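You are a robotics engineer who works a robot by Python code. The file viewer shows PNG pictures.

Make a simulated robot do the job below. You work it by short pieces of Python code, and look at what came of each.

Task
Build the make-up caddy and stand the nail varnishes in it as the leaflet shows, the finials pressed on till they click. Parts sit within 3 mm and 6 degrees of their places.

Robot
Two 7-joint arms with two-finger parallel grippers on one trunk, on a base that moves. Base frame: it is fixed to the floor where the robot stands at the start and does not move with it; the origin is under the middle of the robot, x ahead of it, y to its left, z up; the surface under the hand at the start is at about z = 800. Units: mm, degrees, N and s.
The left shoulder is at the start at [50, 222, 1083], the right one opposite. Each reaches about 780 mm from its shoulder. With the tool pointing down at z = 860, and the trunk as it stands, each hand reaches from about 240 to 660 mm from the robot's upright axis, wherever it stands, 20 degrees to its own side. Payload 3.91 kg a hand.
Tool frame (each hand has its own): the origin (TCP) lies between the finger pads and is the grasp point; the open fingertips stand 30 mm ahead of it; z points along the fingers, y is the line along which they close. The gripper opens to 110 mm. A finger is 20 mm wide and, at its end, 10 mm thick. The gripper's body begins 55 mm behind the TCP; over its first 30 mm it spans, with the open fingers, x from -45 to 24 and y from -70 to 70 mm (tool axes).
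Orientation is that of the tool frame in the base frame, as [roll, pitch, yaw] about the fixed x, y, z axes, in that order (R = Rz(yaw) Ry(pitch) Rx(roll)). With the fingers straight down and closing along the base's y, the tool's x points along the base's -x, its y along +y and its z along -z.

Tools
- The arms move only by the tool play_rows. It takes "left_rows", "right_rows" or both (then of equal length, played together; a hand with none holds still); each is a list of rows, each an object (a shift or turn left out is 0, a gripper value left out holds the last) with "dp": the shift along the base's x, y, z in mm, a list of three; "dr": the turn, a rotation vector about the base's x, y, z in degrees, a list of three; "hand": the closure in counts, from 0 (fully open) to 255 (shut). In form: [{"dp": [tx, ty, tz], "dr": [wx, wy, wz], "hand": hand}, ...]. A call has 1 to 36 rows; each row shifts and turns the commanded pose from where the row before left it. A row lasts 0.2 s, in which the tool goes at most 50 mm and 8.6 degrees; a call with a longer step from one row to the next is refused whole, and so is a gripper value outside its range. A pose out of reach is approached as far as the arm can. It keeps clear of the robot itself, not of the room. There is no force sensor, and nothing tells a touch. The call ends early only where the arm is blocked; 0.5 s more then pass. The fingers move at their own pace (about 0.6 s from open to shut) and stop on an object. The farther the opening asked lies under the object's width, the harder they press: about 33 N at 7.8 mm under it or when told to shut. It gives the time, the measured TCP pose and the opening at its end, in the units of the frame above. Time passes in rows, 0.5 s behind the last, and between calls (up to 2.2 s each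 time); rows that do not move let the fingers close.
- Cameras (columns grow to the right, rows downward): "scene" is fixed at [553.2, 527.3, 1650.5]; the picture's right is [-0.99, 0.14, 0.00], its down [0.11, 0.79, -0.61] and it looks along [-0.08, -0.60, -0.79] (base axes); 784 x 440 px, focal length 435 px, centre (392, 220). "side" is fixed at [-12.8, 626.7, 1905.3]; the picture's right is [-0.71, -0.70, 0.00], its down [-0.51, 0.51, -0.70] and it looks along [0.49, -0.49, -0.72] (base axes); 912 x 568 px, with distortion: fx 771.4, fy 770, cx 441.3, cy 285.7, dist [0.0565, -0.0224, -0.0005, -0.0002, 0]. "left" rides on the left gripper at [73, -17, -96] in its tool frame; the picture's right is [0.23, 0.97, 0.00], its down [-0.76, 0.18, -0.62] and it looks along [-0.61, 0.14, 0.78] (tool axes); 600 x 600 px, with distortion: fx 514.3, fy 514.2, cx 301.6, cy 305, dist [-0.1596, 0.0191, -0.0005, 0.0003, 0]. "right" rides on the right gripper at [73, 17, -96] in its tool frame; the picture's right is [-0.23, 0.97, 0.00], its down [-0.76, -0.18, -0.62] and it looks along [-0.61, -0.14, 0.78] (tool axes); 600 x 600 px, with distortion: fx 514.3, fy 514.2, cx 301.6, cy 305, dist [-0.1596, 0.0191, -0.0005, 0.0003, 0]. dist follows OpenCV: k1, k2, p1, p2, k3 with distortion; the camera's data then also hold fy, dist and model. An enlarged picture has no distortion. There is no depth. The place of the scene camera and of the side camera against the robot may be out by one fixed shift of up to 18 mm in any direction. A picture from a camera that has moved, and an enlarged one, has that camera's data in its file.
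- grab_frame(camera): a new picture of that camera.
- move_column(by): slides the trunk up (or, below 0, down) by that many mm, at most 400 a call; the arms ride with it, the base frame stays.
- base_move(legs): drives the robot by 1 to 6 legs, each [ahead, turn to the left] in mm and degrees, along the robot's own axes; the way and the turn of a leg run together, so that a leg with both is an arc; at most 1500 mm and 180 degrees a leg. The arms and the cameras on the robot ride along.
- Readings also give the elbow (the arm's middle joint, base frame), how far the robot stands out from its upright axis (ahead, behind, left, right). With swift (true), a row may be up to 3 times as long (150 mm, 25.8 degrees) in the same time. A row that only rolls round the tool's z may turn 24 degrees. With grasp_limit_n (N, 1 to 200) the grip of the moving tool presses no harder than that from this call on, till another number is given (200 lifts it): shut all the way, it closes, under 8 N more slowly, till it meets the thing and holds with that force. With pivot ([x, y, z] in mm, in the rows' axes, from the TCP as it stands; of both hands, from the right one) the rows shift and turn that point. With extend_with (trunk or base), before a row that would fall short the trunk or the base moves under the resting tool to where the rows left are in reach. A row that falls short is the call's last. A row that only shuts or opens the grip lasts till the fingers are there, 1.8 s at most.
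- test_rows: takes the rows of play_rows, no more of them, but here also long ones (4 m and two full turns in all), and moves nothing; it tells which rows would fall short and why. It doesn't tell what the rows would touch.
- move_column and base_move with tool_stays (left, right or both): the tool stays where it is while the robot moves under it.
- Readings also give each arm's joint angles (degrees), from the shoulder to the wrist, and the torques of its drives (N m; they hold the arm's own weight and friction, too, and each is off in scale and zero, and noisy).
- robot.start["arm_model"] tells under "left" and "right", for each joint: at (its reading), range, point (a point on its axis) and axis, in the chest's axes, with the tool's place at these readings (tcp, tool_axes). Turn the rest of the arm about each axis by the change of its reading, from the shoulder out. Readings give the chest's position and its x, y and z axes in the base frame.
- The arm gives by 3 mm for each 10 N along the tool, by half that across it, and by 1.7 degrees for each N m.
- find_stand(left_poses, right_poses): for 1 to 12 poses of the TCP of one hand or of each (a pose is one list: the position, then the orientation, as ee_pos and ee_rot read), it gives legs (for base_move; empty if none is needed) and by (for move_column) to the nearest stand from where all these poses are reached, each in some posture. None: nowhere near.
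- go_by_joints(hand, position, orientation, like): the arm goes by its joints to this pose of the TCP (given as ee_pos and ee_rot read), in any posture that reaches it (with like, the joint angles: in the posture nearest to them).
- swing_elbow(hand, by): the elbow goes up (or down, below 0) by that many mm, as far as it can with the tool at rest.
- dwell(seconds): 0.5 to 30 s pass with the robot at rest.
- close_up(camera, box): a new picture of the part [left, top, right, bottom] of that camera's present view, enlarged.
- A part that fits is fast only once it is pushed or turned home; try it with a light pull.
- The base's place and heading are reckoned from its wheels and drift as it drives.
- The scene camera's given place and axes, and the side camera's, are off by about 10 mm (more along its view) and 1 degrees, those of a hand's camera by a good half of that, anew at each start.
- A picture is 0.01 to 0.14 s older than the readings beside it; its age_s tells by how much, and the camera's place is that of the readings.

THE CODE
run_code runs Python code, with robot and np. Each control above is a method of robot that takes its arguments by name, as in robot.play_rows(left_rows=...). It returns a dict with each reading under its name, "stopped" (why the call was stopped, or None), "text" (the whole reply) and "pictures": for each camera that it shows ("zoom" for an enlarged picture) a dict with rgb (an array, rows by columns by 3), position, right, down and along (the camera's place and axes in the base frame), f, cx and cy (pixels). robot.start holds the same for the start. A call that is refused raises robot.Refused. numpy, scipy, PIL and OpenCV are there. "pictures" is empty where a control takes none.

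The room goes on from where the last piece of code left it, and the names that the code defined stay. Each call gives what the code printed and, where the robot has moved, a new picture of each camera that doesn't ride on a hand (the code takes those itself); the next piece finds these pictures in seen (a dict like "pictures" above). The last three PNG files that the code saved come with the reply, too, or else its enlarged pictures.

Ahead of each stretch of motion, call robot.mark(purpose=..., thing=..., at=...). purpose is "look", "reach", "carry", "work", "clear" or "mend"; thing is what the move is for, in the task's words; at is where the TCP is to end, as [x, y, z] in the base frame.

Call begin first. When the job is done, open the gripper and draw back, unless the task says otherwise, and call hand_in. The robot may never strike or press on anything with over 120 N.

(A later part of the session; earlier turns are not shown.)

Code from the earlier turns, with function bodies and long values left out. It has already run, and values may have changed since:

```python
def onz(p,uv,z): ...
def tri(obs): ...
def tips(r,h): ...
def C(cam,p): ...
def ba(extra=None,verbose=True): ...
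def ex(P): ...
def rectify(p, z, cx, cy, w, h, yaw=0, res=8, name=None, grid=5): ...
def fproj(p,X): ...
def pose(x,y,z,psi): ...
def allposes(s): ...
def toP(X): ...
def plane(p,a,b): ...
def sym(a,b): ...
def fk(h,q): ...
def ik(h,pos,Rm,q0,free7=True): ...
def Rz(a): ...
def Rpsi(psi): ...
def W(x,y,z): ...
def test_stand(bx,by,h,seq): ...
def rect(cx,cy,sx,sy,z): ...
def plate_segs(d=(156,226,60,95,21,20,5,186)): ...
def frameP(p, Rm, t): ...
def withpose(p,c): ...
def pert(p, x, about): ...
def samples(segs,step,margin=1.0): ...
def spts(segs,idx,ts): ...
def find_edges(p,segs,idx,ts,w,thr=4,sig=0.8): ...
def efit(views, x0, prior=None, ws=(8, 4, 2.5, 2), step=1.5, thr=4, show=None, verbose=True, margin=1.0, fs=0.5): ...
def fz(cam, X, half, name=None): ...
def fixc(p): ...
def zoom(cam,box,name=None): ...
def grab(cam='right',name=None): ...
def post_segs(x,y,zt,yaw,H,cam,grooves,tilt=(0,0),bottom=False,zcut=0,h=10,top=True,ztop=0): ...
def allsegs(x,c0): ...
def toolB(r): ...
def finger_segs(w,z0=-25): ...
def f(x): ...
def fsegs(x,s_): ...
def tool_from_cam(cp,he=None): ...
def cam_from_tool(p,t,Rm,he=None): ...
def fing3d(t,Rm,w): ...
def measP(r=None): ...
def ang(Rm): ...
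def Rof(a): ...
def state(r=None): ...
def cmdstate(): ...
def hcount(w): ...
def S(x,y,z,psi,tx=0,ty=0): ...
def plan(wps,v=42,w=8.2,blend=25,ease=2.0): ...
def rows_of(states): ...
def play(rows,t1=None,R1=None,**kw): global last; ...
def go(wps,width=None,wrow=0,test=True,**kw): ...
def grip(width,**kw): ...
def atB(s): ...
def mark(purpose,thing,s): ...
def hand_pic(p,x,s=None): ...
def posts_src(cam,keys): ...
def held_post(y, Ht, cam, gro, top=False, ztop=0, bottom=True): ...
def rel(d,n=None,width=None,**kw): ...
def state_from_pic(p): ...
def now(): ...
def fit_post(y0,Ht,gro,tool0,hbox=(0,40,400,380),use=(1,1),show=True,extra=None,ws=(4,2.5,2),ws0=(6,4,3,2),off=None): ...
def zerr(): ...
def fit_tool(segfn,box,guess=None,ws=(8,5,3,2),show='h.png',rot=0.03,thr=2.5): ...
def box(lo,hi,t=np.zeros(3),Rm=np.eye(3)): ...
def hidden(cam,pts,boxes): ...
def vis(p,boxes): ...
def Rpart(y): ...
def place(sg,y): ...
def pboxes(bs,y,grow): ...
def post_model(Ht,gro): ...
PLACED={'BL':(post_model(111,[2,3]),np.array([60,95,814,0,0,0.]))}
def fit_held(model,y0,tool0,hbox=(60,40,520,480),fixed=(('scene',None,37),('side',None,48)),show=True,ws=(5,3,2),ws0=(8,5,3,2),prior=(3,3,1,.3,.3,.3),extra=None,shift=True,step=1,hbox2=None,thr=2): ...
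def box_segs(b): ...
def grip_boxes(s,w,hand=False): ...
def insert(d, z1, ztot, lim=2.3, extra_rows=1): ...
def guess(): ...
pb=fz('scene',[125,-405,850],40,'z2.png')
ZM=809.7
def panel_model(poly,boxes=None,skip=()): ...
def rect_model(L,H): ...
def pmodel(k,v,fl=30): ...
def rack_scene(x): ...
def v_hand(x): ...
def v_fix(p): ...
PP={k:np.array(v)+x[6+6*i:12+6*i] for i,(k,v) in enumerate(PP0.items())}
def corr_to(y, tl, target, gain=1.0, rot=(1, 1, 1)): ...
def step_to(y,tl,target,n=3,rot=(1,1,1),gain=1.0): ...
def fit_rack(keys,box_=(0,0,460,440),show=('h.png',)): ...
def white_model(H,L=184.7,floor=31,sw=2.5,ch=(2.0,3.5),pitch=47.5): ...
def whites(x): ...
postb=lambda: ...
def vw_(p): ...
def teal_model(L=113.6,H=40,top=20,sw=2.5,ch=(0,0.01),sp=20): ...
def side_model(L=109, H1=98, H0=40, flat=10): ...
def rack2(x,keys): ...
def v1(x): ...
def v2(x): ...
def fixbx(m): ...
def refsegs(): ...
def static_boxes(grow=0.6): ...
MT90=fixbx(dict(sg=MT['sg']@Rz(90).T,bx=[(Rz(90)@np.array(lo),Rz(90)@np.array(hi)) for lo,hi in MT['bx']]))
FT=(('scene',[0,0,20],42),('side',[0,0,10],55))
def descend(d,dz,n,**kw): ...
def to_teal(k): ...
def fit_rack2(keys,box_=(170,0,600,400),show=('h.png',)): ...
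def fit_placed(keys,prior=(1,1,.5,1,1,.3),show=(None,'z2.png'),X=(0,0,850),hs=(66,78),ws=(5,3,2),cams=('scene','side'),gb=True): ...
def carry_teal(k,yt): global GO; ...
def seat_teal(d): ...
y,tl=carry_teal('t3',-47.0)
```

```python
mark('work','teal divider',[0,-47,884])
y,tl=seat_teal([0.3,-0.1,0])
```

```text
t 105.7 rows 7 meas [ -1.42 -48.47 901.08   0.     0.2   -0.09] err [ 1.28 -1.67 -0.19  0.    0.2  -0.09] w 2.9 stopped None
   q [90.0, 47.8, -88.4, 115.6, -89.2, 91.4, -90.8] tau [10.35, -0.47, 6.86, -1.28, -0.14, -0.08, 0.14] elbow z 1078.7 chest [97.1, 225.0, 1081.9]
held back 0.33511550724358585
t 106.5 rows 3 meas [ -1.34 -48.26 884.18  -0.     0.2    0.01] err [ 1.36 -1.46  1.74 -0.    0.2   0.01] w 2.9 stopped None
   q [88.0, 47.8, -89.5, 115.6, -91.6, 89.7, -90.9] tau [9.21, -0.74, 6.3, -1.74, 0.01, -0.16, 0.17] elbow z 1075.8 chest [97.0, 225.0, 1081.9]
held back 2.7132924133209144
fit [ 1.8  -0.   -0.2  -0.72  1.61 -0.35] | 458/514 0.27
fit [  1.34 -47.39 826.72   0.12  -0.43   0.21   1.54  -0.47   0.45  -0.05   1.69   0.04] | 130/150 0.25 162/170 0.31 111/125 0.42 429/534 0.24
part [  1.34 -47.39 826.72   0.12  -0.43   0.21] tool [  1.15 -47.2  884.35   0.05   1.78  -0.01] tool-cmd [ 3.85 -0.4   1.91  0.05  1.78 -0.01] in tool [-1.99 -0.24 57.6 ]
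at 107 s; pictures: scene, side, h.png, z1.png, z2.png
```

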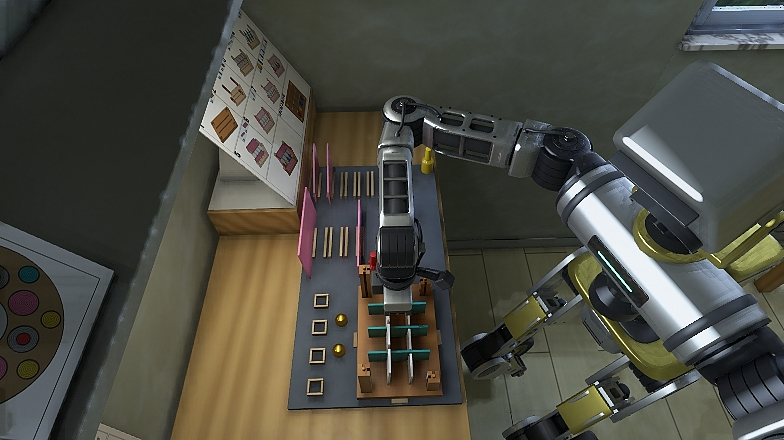

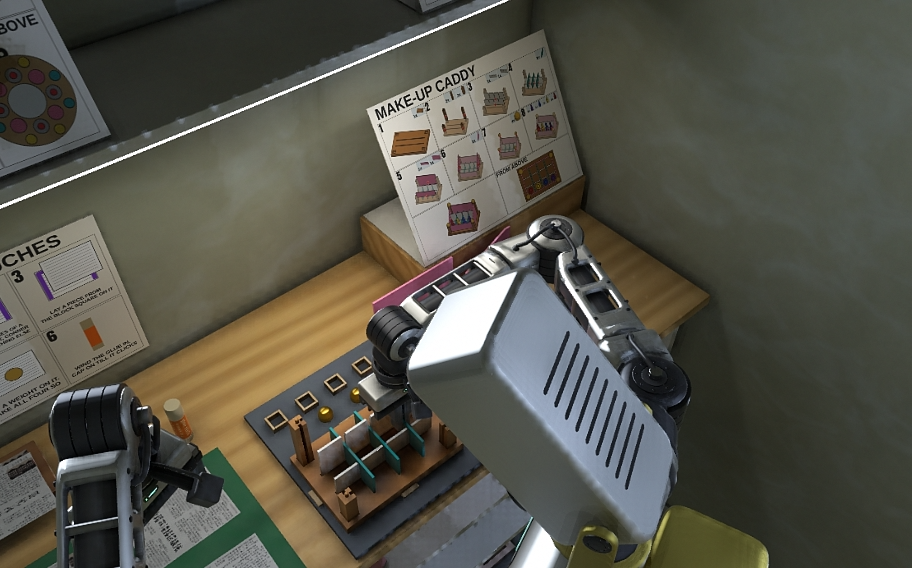

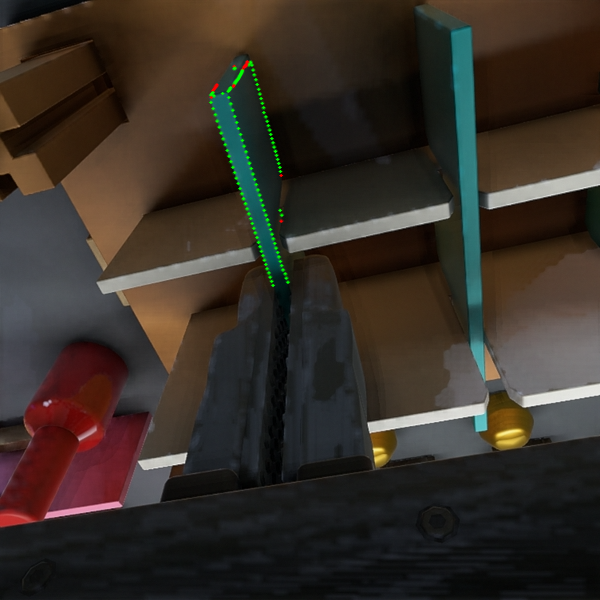

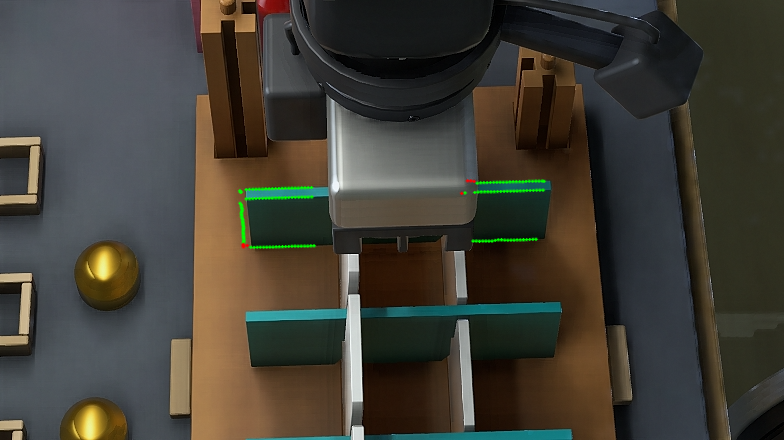

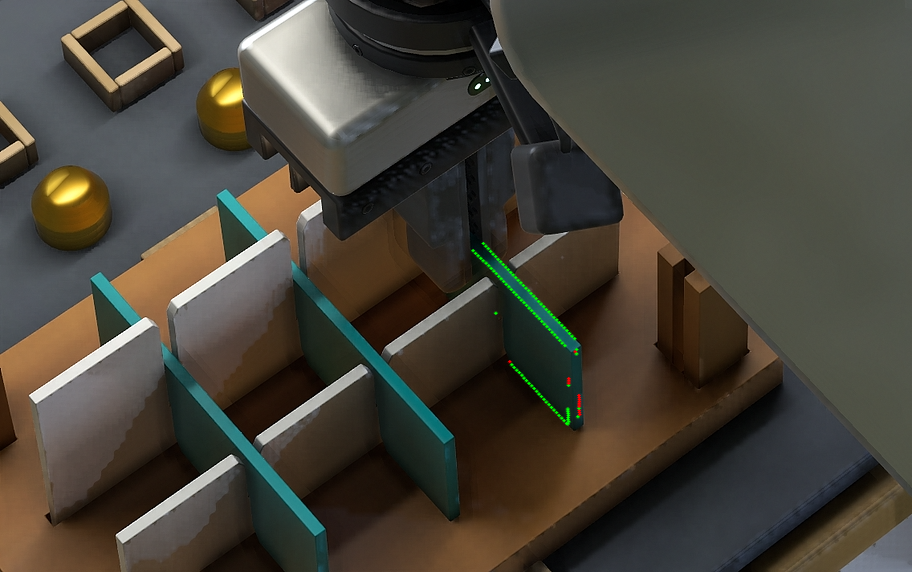

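```python
PLACED['t3']=(MT90,np.array([-0.5,-47.2,825.5,0,0,0.]))
mark('clear','teal divider',[0,-47,970]);grip(17)
c=cmdstate();mark('reach','back wall',[185,-230.3,918])
go([S(c[0],c[1],985,0),S(182,-229,985,-90),S(182,-229,953,-90)],blend=20,width=27,wrow=5)
H=grab('right','h.png')
fit_placed(['wt','ws','t1','t2','t3','BL','BR','FL','FR'],show=('z1.png','z2.png'),X=(0,0,860),hs=(72,88))
```

```text
t 107.1 rows 1 meas [ -1.57 -48.99 883.18  -0.     0.2    0.01] err [ 1.13 -2.19  0.74 -0.    0.2   0.01] w 16.8 stopped None
   q [87.9, 47.8, -89.6, 115.8, -91.7, 89.6, -90.7] tau [10.06, -0.57, 7.2, -1.49, 0.01, 0.04, 0.24] elbow z 1075.5 chest [97.1, 225.0, 1081.8]
t 110.7 rows 16 meas [ 183.55 -230.92  953.98    0.2    -0.1   -90.19] err [ 1.55 -1.92  0.98  0.2  -0.1  -0.19] w 26.6 stopped None
   q [97.5, 59.3, -89.9, 75.3, -87.9, 97.2, -52.3] tau [11.69, -1.95, 6.81, -1.31, -0.16, -0.06, 0.18] elbow z 1105.7 chest [97.8, 225.8, 1082.9]
2292/2669 0.21 2142/2305 0.17
wt [ 20.14  -1.56 815.72   0.49  -0.25   0.23]
ws [-20.32  -0.45 814.79   0.01  -2.13  -0.03]
t1 [ -1.16  47.29 825.48   1.38   0.3   -0.22]
t2 [ -1.29  -0.21 825.61   0.11   0.42  -0.19]
t3 [ -1.23 -47.96 825.41   0.1    0.24  -0.23]
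BL [ 59.91  94.58 814.58  -0.02  -0.14   0.74]
BR [ 59.31 -94.69 814.83   0.01   0.03  -0.69]
FL [-60.19  95.3  814.66   0.08   0.42  -0.24]
FR [-60.34 -95.05 814.53   0.22   0.4   -0.13]
at 111 s; pictures: scene, side, h.png, z1.png, z2.png
```

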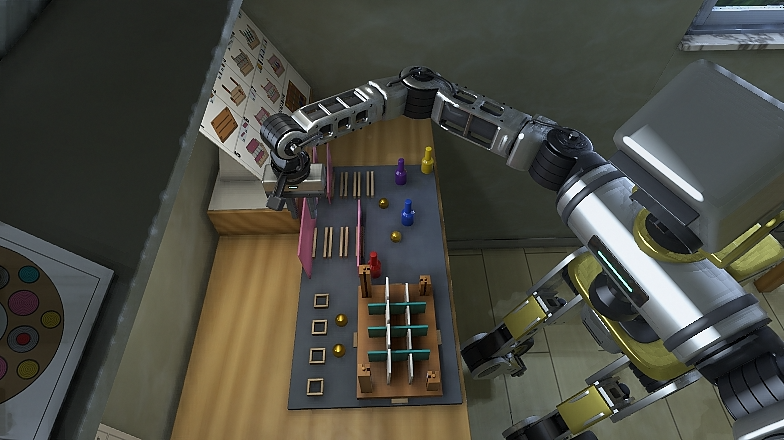

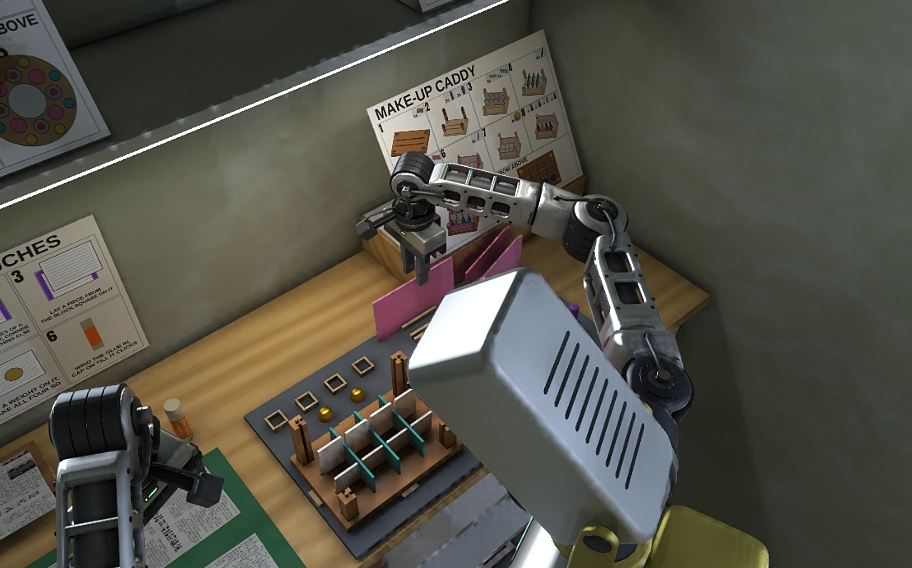

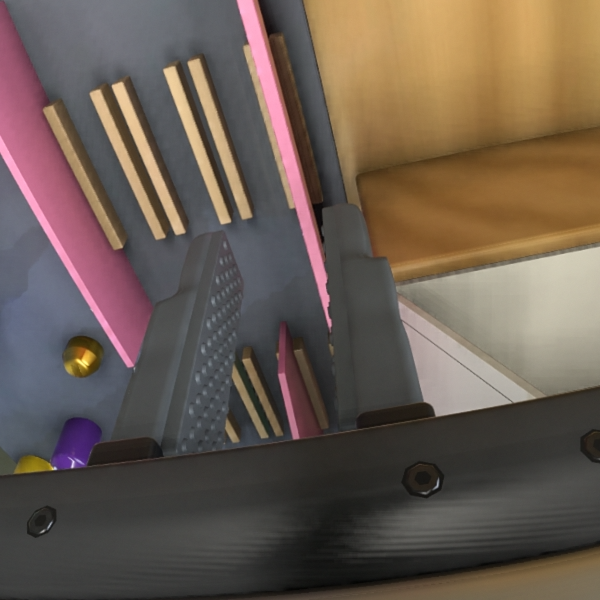

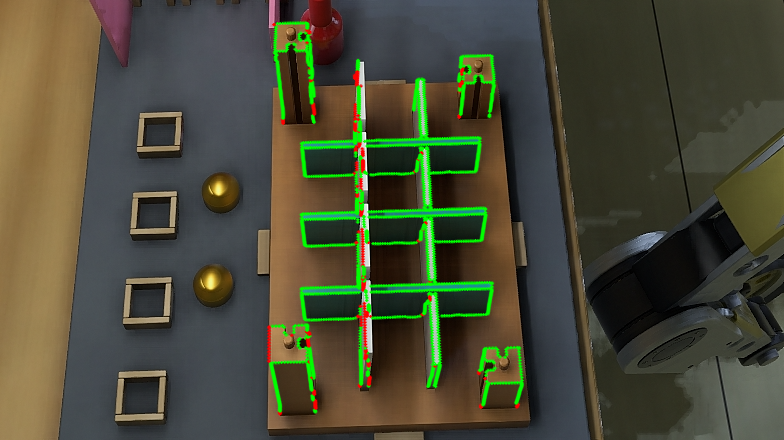

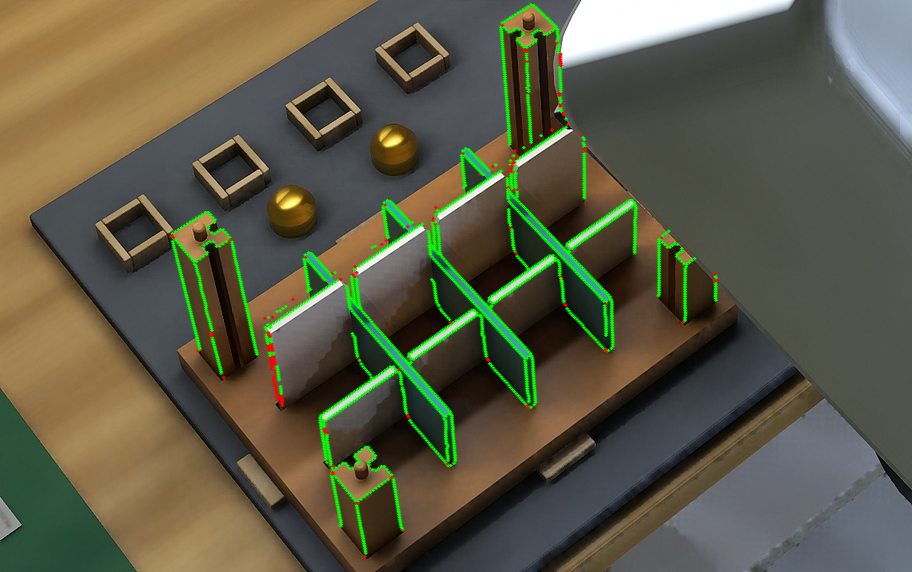

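```python
PLACED['wt']=(PLACED['wt'][0],np.array([20.2,-0.4,815,0,-3,0]))
fit_placed(['wt','ws'],show=('z1.png','z2.png'),X=(0,0,860),hs=(60,70),ws=(8,5,3,2))
```

```text
857/904 0.14 840/867 0.21
wt [ 19.75  -0.48 815.01   0.04  -2.33  -0.01]
ws [-20.31  -0.41 814.91   0.01  -2.13  -0.02]
at 111 s; pictures: z1.png, z2.png
```

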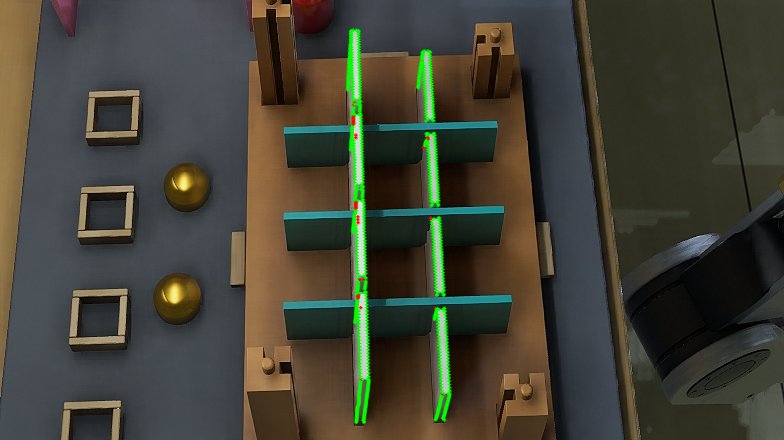

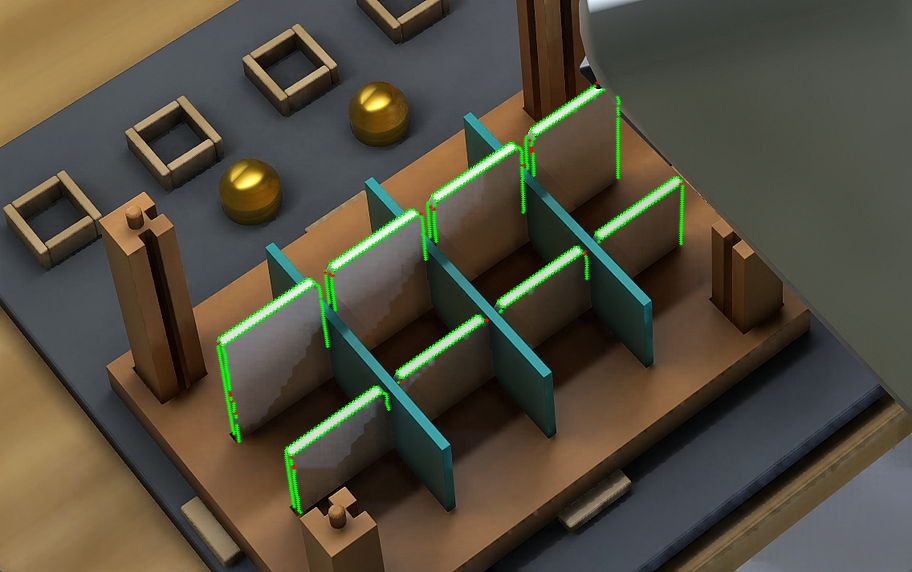

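```python
tl=fit_rack(['pb','pf'],box_=(0,0,400,400))
hp=hand_pic(H,np.zeros(6),tl)
print('leaflet near edge',[onz(hp,u,z) for u,z in [((399,296),903)]])
a=fz('scene',[230,-330,930],60,'z1.png');b=fz('side',[230,-300,930],60,'z2.png')
```

```text
fit [-0.64  0.01 -0.    0.22 -0.67 -0.15] | 338/355 0.10
tool [ 183.66 -229.22  954.02    0.22   -0.67  -90.15] tool-cmd [ 1.66 -0.22  1.02  0.22 -0.67 -0.15]
leaflet near edge [array([ 216.37, -271.92,  903.  ])]
at 111 s; pictures: h.png, z1.png, z2.png
```

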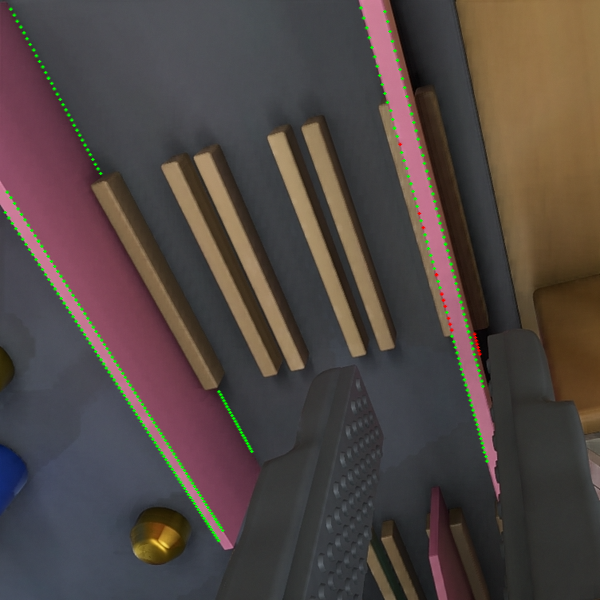

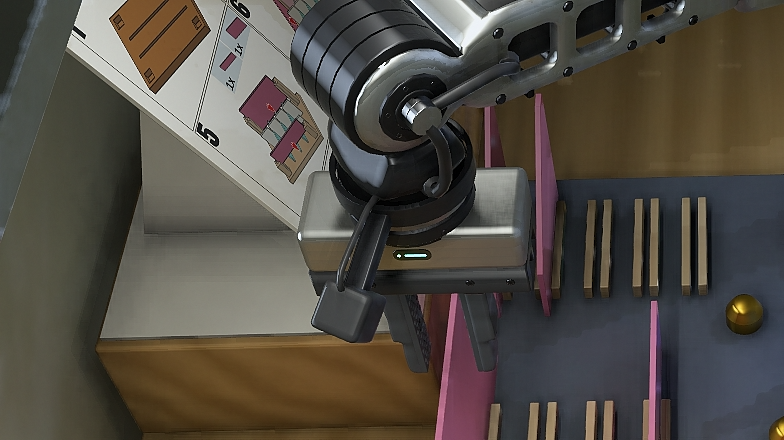

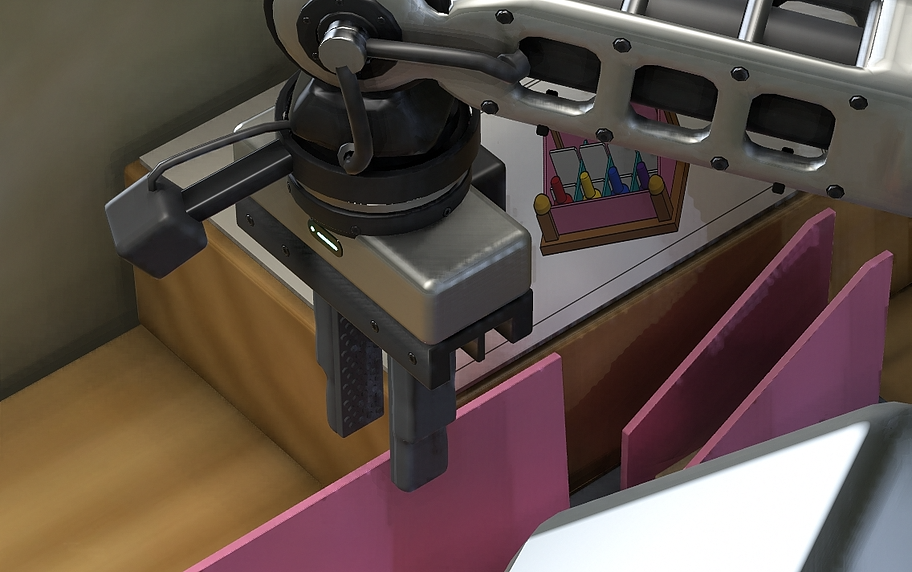

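```python
X,e=tri([(a,(540,95)),(b,(889,252))]);print('s1 top',X,e)
print('s2 top',onz(b,(831,209),X[2]),'s2 low',onz(b,(625,431),ZM+43.6),'s1 bottom',onz(a,(548,315),ZM))
a2=fz('scene',[160,-405,860],36,'z1.png')
for p_,nm in((pb,'before'),):
    print(nm,onz(p_,(309,43),X[2]),onz(p_,(236,44),X[2]))
```

```text
s1 top [ 150.17 -455.65  910.18] [np.float64(0.5991571979734636), np.float64(0.5991571979735032)]
s2 top [ 183.86 -456.5   910.18] s2 low [ 184.78 -349.18  853.3 ] s1 bottom [ 150.92 -349.38  809.7 ]
before [ 157.28 -455.93  910.18] [ 189.37 -456.41  910.18]
at 111 s; pictures: z1.png
```

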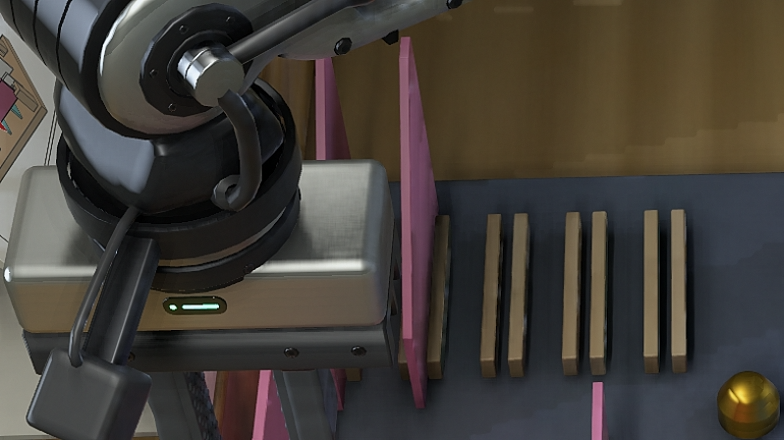

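```python
s0=guess();hz=zoom('right',(0,0,400,400));a=fz('scene',[135,-228,850],52);b=fz('side',[170,-220,870],55)
def sc(x):
    ms=[pmodel('pb',PP['pb']+np.r_[x[6:11],0]),pmodel('pf',PP['pf'])]
    return np.concatenate([place(m['sg'],y_) for m,y_ in ms]),[b_ for m,y_ in ms for b_ in pboxes(m['bx'],y_,-0.12)]+[box([PP[k][0]-9,-270,800],[PP[k][0]+9,-190,822]) for k in('pb','pf')]+static_boxes()
def v1(x): sg,bx=sc(x);return vis(hand_pic(hz,x[:6],s0),bx+grip_boxes(s0+x[:6],26.6,True)),sg
def v2(x): sg,bx=sc(x);return vis(a,bx+grip_boxes(s0+x[:6],26.6)),sg
def v3(x): sg,bx=sc(x);return vis(b,bx+grip_boxes(s0+x[:6],26.6)),sg[:12]
x=efit([v1,v2,v3],np.zeros(11),prior=[2,2,.5,.02,.02,.02,1,1,2,.3,1],ws=(10,6,3,2),step=2,thr=3,show=['h.png','z1.png','z2.png'])
tl=s0+x[:6];print(tl,PP['pb']+np.r_[x[6:11],0])
```

```text
fit [ 0.89 -0.09  0.59  0.26 -0.3  -0.2  -0.65  0.37  1.09 -0.02  1.35] | 260/280 0.17 537/551 0.25 257/309 0.26
[ 185.19 -229.32  954.62    0.26   -0.3   -90.2 ] [ 184.29 -230.43    4.7     0.05   99.44  179.65]
at 111 s; pictures: h.png, z1.png, z2.png
```

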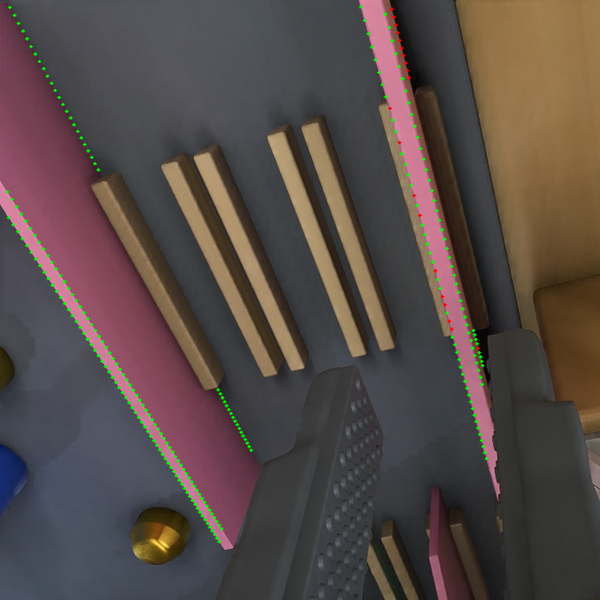

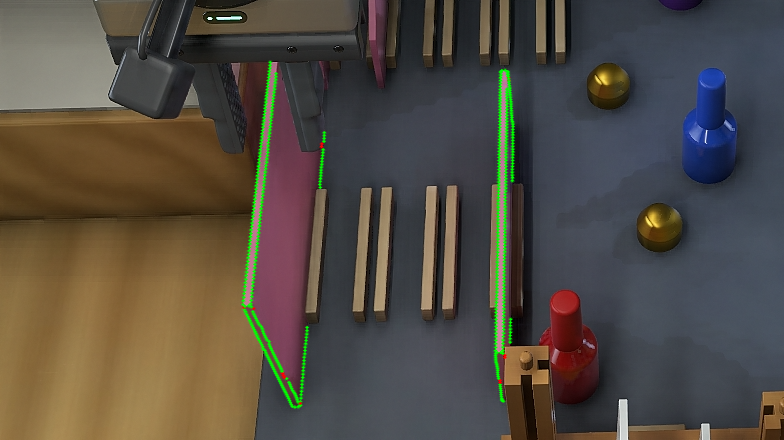

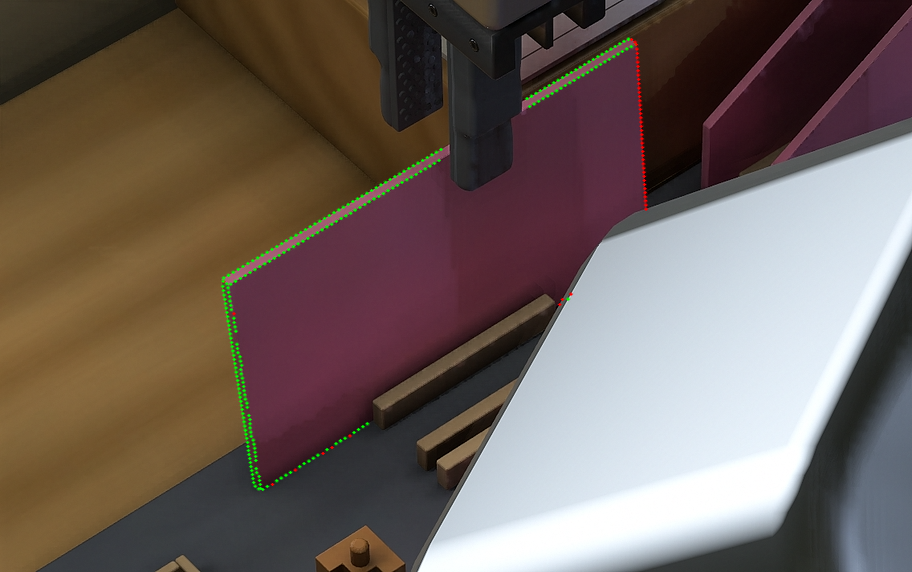

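```python
rel([0.2,-0.7,918-tl[2],-0.1,0,0.1],v=25);grip(0)
GO=(state()+now())[2]/2+0.3-ZM;print(GO);c=cmdstate();mark('carry','back wall',[60,0,825+GO])
go([S(c[0],c[1],1000,-90),S(110,-200,1056,-90),S(57,-0.5,1056,-90),S(57,-0.5,934+GO,-90)],blend=30)
g=guess();M=rect_model(178.8,99.6)
REFK=['BL','BR','t1','t2','t3','wt']
FB=(('scene',[0,10,30],66),('side',[0,0,25],82))
y,tl=fit_held(M,[g[0]-.4,g[1],g[2]-GO,0,0,0],g,hbox=(60,0,560,440),fixed=FB,step=1.5,extra=refsegs(),ws=(8,5,3,2))
```

```text
t 111.9 rows 3 meas [ 184.61 -231.41  915.78    0.2    -0.1   -90.09] err [ 2.41 -1.71 -0.6   0.3  -0.1  -0.19] w 26.6 stopped None
   q [93.2, 59.9, -90.6, 76.4, -88.8, 92.3, -52.1] tau [11.6, -2.06, 7.38, -1.65, -0.07, -0.05, 0.15] elbow z 1092.4 chest [97.9, 225.8, 1082.8]
t 112.4 rows 1 meas [ 184.37 -231.14  916.18   -0.3     0.    -90.09] err [ 2.17 -1.44 -0.2  -0.2   0.   -0.19] w 3.0 stopped None
   q [93.3, 59.7, -90.8, 76.3, -89.1, 92.7, -52.0] tau [11.41, -2.1, 6.9, -2.18, -0.17, 0.04, 0.16] elbow z 1092.0 chest [97.8, 225.8, 1082.9]
106.57753976458798
t 115.0 rows 11 meas [  59.33   -1.54 1039.38    0.      0.2   -90.09] err [ 2.33 -1.04 -1.2   0.    0.2  -0.09] w 3.0 stopped None
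   q [108.5, 34.2, -88.8, 89.2, -74.5, 101.7, -11.9] tau [11.98, -1.24, 7.29, -2.85, -0.12, -0.08, 0.21] elbow z 1163.8 chest [97.9, 225.8, 1082.4]
fit [-0.51 -0.62 -0.39  0.07 -0.12 -0.13] | 1125/1165 0.19
fit [ 59.22  -1.37 932.07   0.35   0.24  -0.07  -0.12  -0.62  -0.59   0.07   0.    -0.13] | 110/137 0.24 312/314 0.28 454/458 0.18 1139/1180 0.19
part [ 59.22  -1.37 932.07   0.35   0.24  -0.07] tool [  59.49   -0.68 1038.88    0.07    0.    -90.13] tool-cmd [ 2.49 -0.18 -1.69  0.07  0.   -0.13] in tool [ -0.83  -0.27 106.81]
at 115 s; pictures: scene, side, h.png, z1.png, z2.png
```

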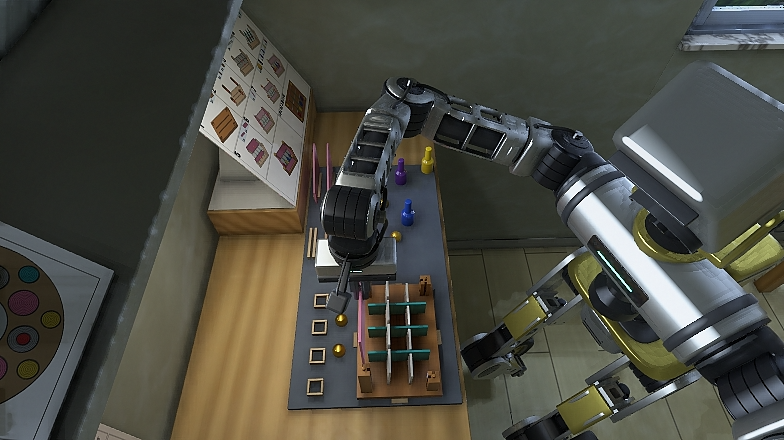

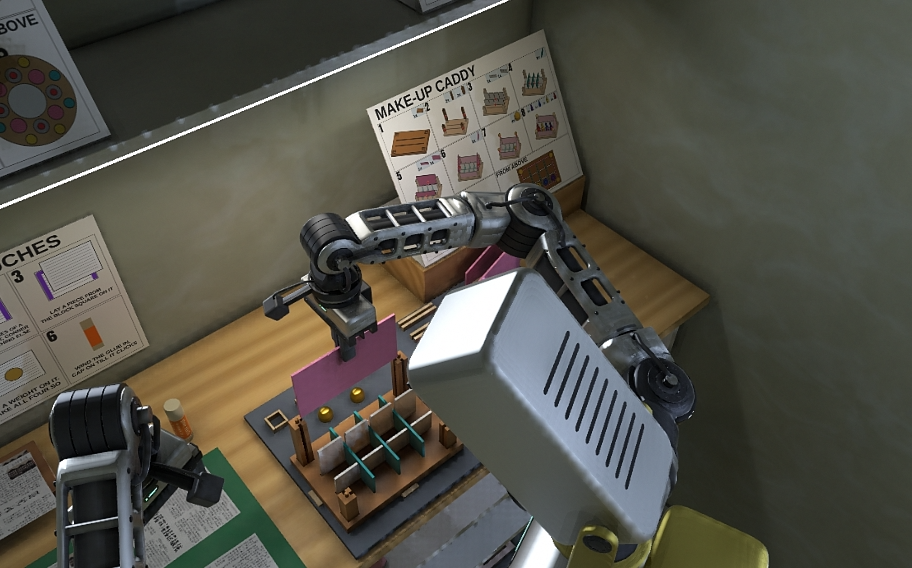

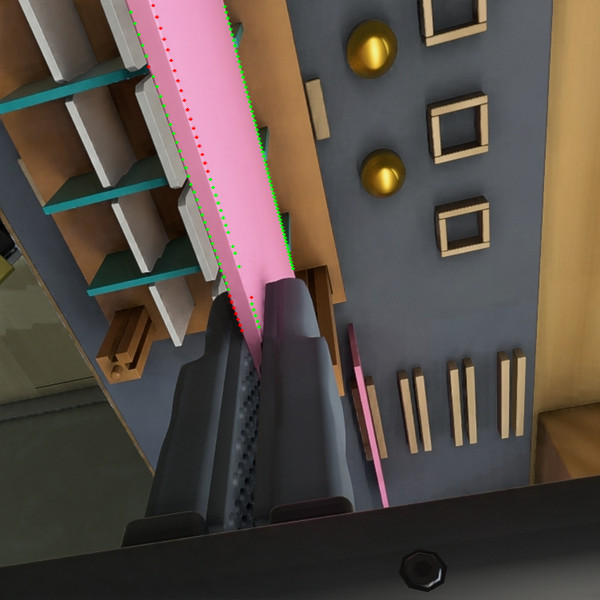

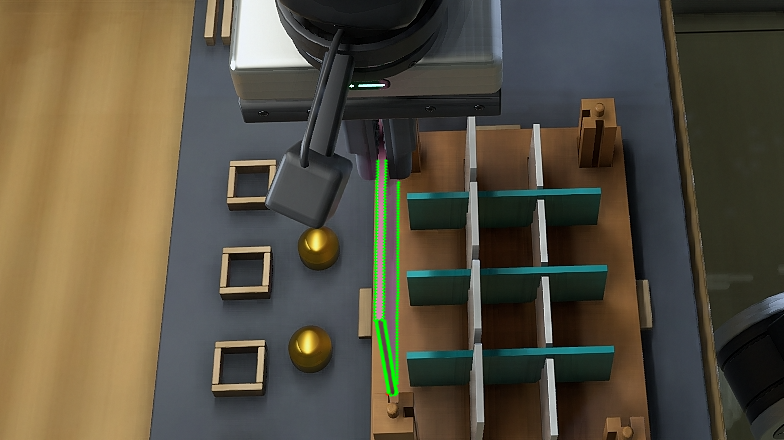

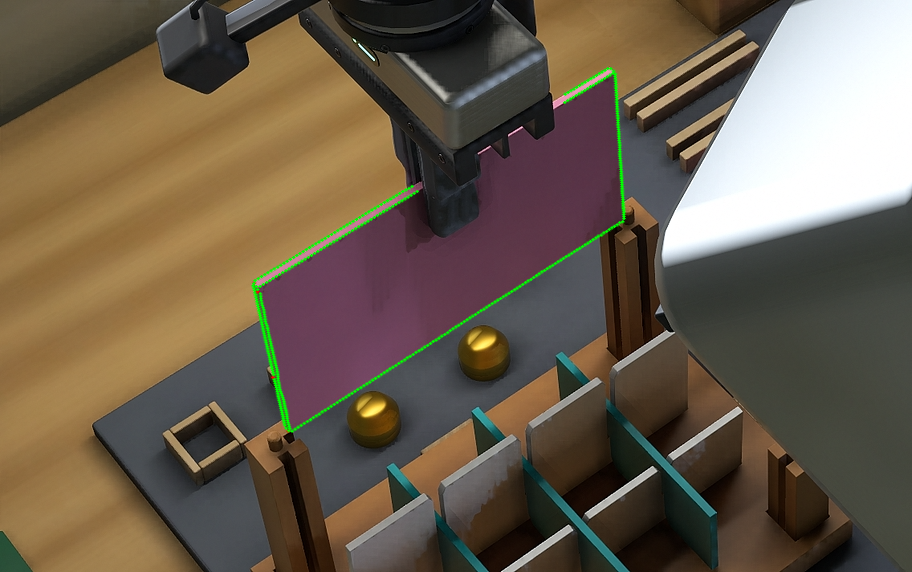

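```python
mark('work','back wall',[59.6,0,932])
TG=np.array([59.6,-0.05,928.6,0,0,-0.09])
y,tl=step_to(y,tl,TG,n=3,rot=(0.5,0,0),gain=0.8)
y,tl=fit_held(M,y,tl,hbox=(60,0,560,440),fixed=FB,step=1.5,extra=refsegs(),ws=(5,3,2),show=False)
a=fz('scene',[60,88,927],20,'z1.png');b=fz('side',[60,88,927],24,'z2.png');b=fz('side',[60,-88,927],24,'z3.png')
```

```text
t 115.8 rows 3 meas [  58.54   -0.72 1036.78    0.      0.2   -90.09] err [ 1.23 -1.54 -0.32  0.14  0.2  -0.09] w 3.0 stopped None
   q [108.2, 34.0, -88.9, 88.9, -74.8, 101.5, -12.0] tau [12.43, -1.17, 6.85, -2.75, -0.08, -0.05, 0.25] elbow z 1162.6 chest [97.9, 225.8, 1082.4]
fit [ 0.32  0.1   1.97  0.14 -0.14  0.02] | 1083/1130 0.19
fit [ 60.23   0.03 930.42   0.38   0.22  -0.03   0.65   0.12   1.78   0.13  -0.04   0.03] | 114/138 0.34 310/311 0.20 453/457 0.17 1066/1117 0.19
part [ 60.23   0.03 930.42   0.38   0.22  -0.03] tool [  60.45    0.76 1037.19    0.06   -0.04  -90.1 ] tool-cmd [ 3.14 -0.05  0.09  0.2  -0.04 -0.1 ] in tool [ -0.85  -0.29 106.77]
at 116 s; pictures: scene, side, z1.png, z2.png, z3.png
```

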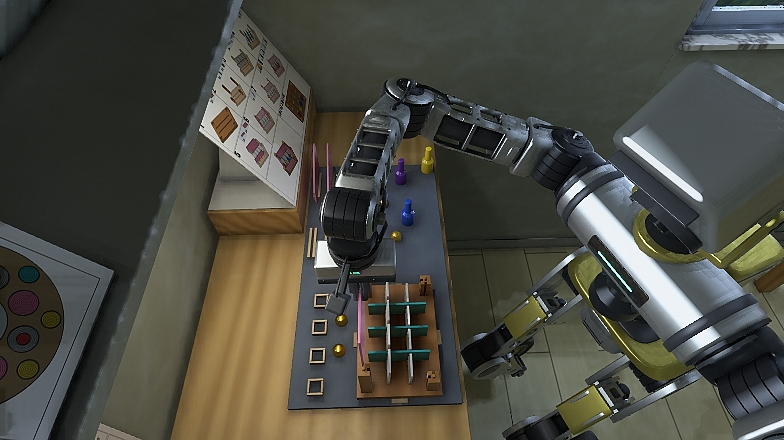

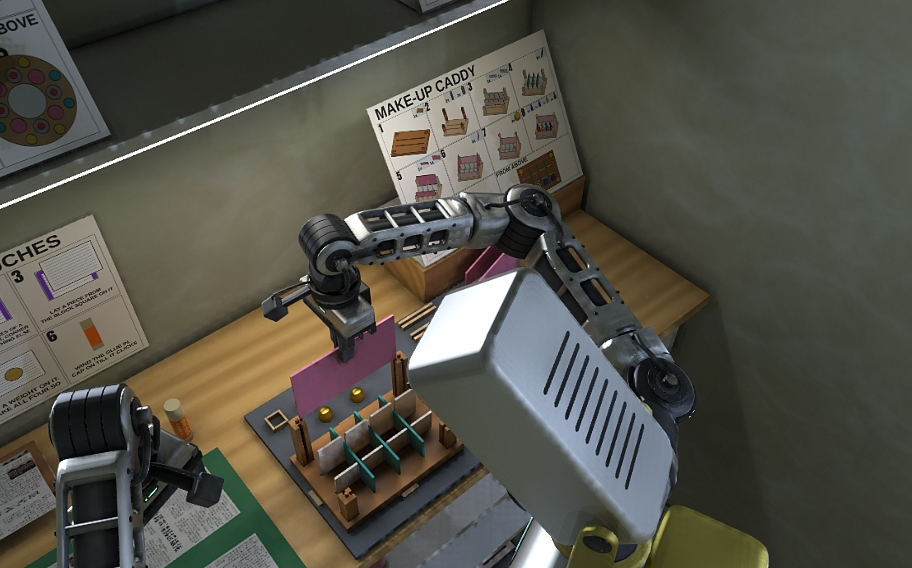

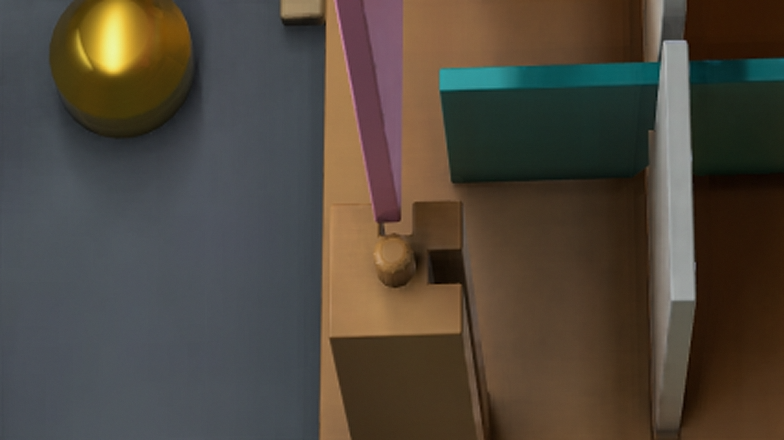

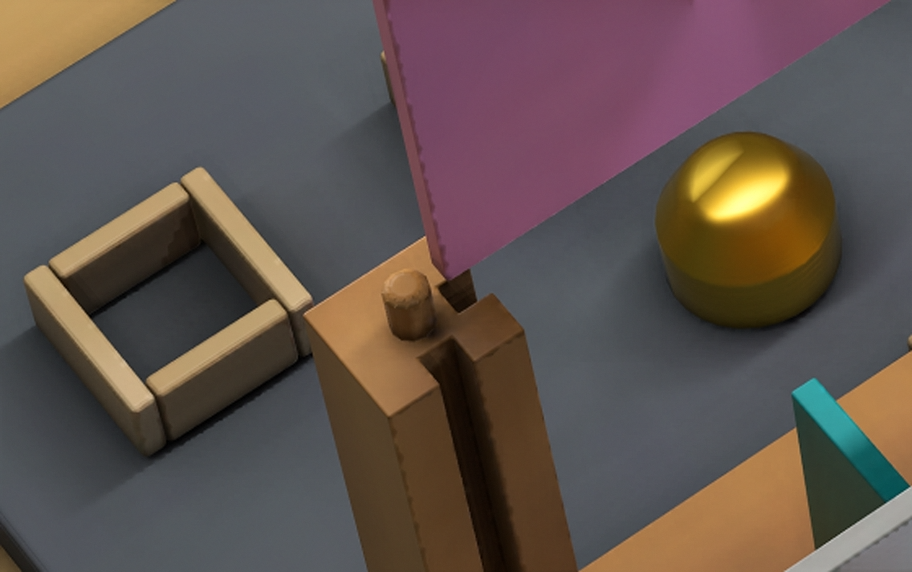

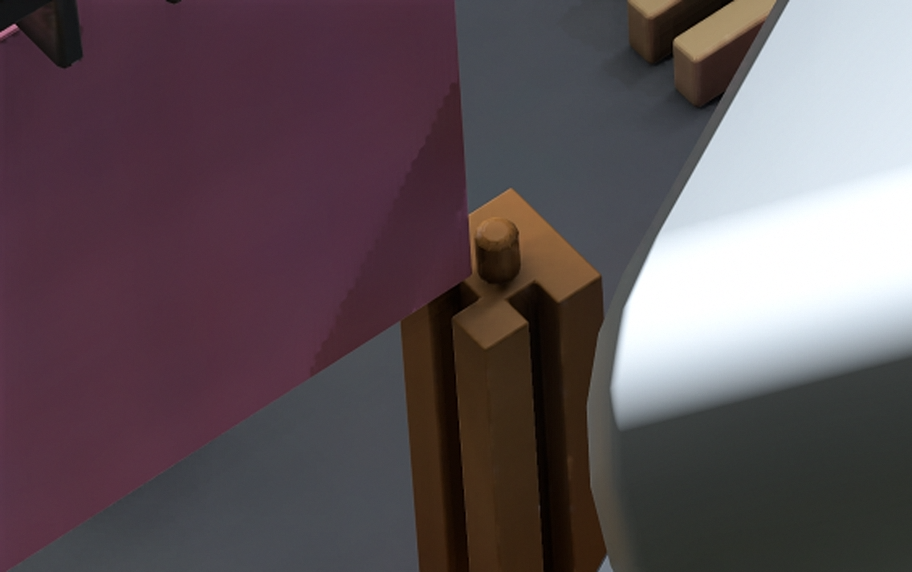

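```python
d=np.array([-0.35,0,-3.2,0,0,0]);descend([-0.35,0,0],3.2,2)
y,tl=fit_held(M,y+d,tl+d,hbox=(60,0,560,440),fixed=FB,step=1.5,extra=refsegs(),ws=(5,3,2),show=False)
e=TG[:2]-y[:2];print(e)
if np.abs(e).max()<0.7:
    h=y[2]-925.7;d=np.where(np.abs(e)>0.25,e*0.6,0)
    ok=insert(np.r_[d,0],h+3,h+3,extra_rows=0,lim=1.6)
    dd=np.r_[d,-h-(3 if ok else 0),0,0,0]
    y,tl=fit_held(M,y+dd,tl+dd,hbox=(60,0,560,440),fixed=FB,step=1.5,extra=refsegs(),ws=(6,4,2),show=False)
a=fz('scene',[60,88,927],20,'z1.png');b=fz('side',[60,88,927],24,'z2.png');b=fz('side',[60,-88,927],24,'z3.png')
```

```text
t 116.6 rows 2 meas [  58.71   -1.41 1032.98    0.      0.2   -90.09] err [ 1.75 -2.23 -0.92  0.14  0.2  -0.09] w 3.0 stopped None
   q [107.9, 34.1, -89.0, 89.2, -75.0, 101.1, -11.9] tau [12.09, -1.22, 7.0, -2.29, -0.15, -0.1, 0.19] elbow z 1160.6 chest [97.9, 225.8, 1082.4]
fit [ 0.03  0.05 -0.13  0.01 -0.1  -0.01] | 1069/1111 0.18
fit [ 60.25   0.09 926.96   0.4    0.22  -0.03   0.36   0.06  -0.3    0.01   0.     0.  ] | 116/137 0.31 309/311 0.29 449/457 0.16 1053/1097 0.19
part [ 60.25   0.09 926.96   0.4    0.22  -0.03] tool [  60.46    0.82 1033.68    0.07   -0.03  -90.1 ] tool-cmd [ 3.5   0.   -0.22  0.21 -0.03 -0.1 ] in tool [ -0.87  -0.27 106.73]
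[-0.65 -0.14]
t 117.5 rows 3 meas [  57.56    0.88 1029.38    0.      0.2   -90.09] err [ 0.99  0.07 -0.26  0.14  0.2  -0.09] w 3.0 stopped None
   q [107.6, 34.3, -89.1, 89.9, -75.2, 100.7, -11.4] tau [12.26, -1.06, 7.03, -2.82, -0.06, -0.07, 0.2] elbow z 1160.2 chest [97.9, 225.8, 1082.4]
held back by 0.99
fit [-1.56  0.15  1.11  0.01 -0.11 -0.  ] | 1123/1183 0.19
fit [ 58.6    0.31 923.71   0.39   0.19  -0.04  -1.3    0.16   0.94   0.01  -0.02   0.  ] | 119/140 0.33 301/306 0.27 434/443 0.17 1123/1176 0.18
part [ 58.6    0.31 923.71   0.39   0.19  -0.04] tool [  58.77    0.98 1030.36    0.08   -0.06  -90.09] tool-cmd [ 2.2   0.16  0.72  0.22 -0.06 -0.09] in tool [ -0.83  -0.27 106.65]
at 118 s; pictures: scene, side, z1.png, z2.png, z3.png
```

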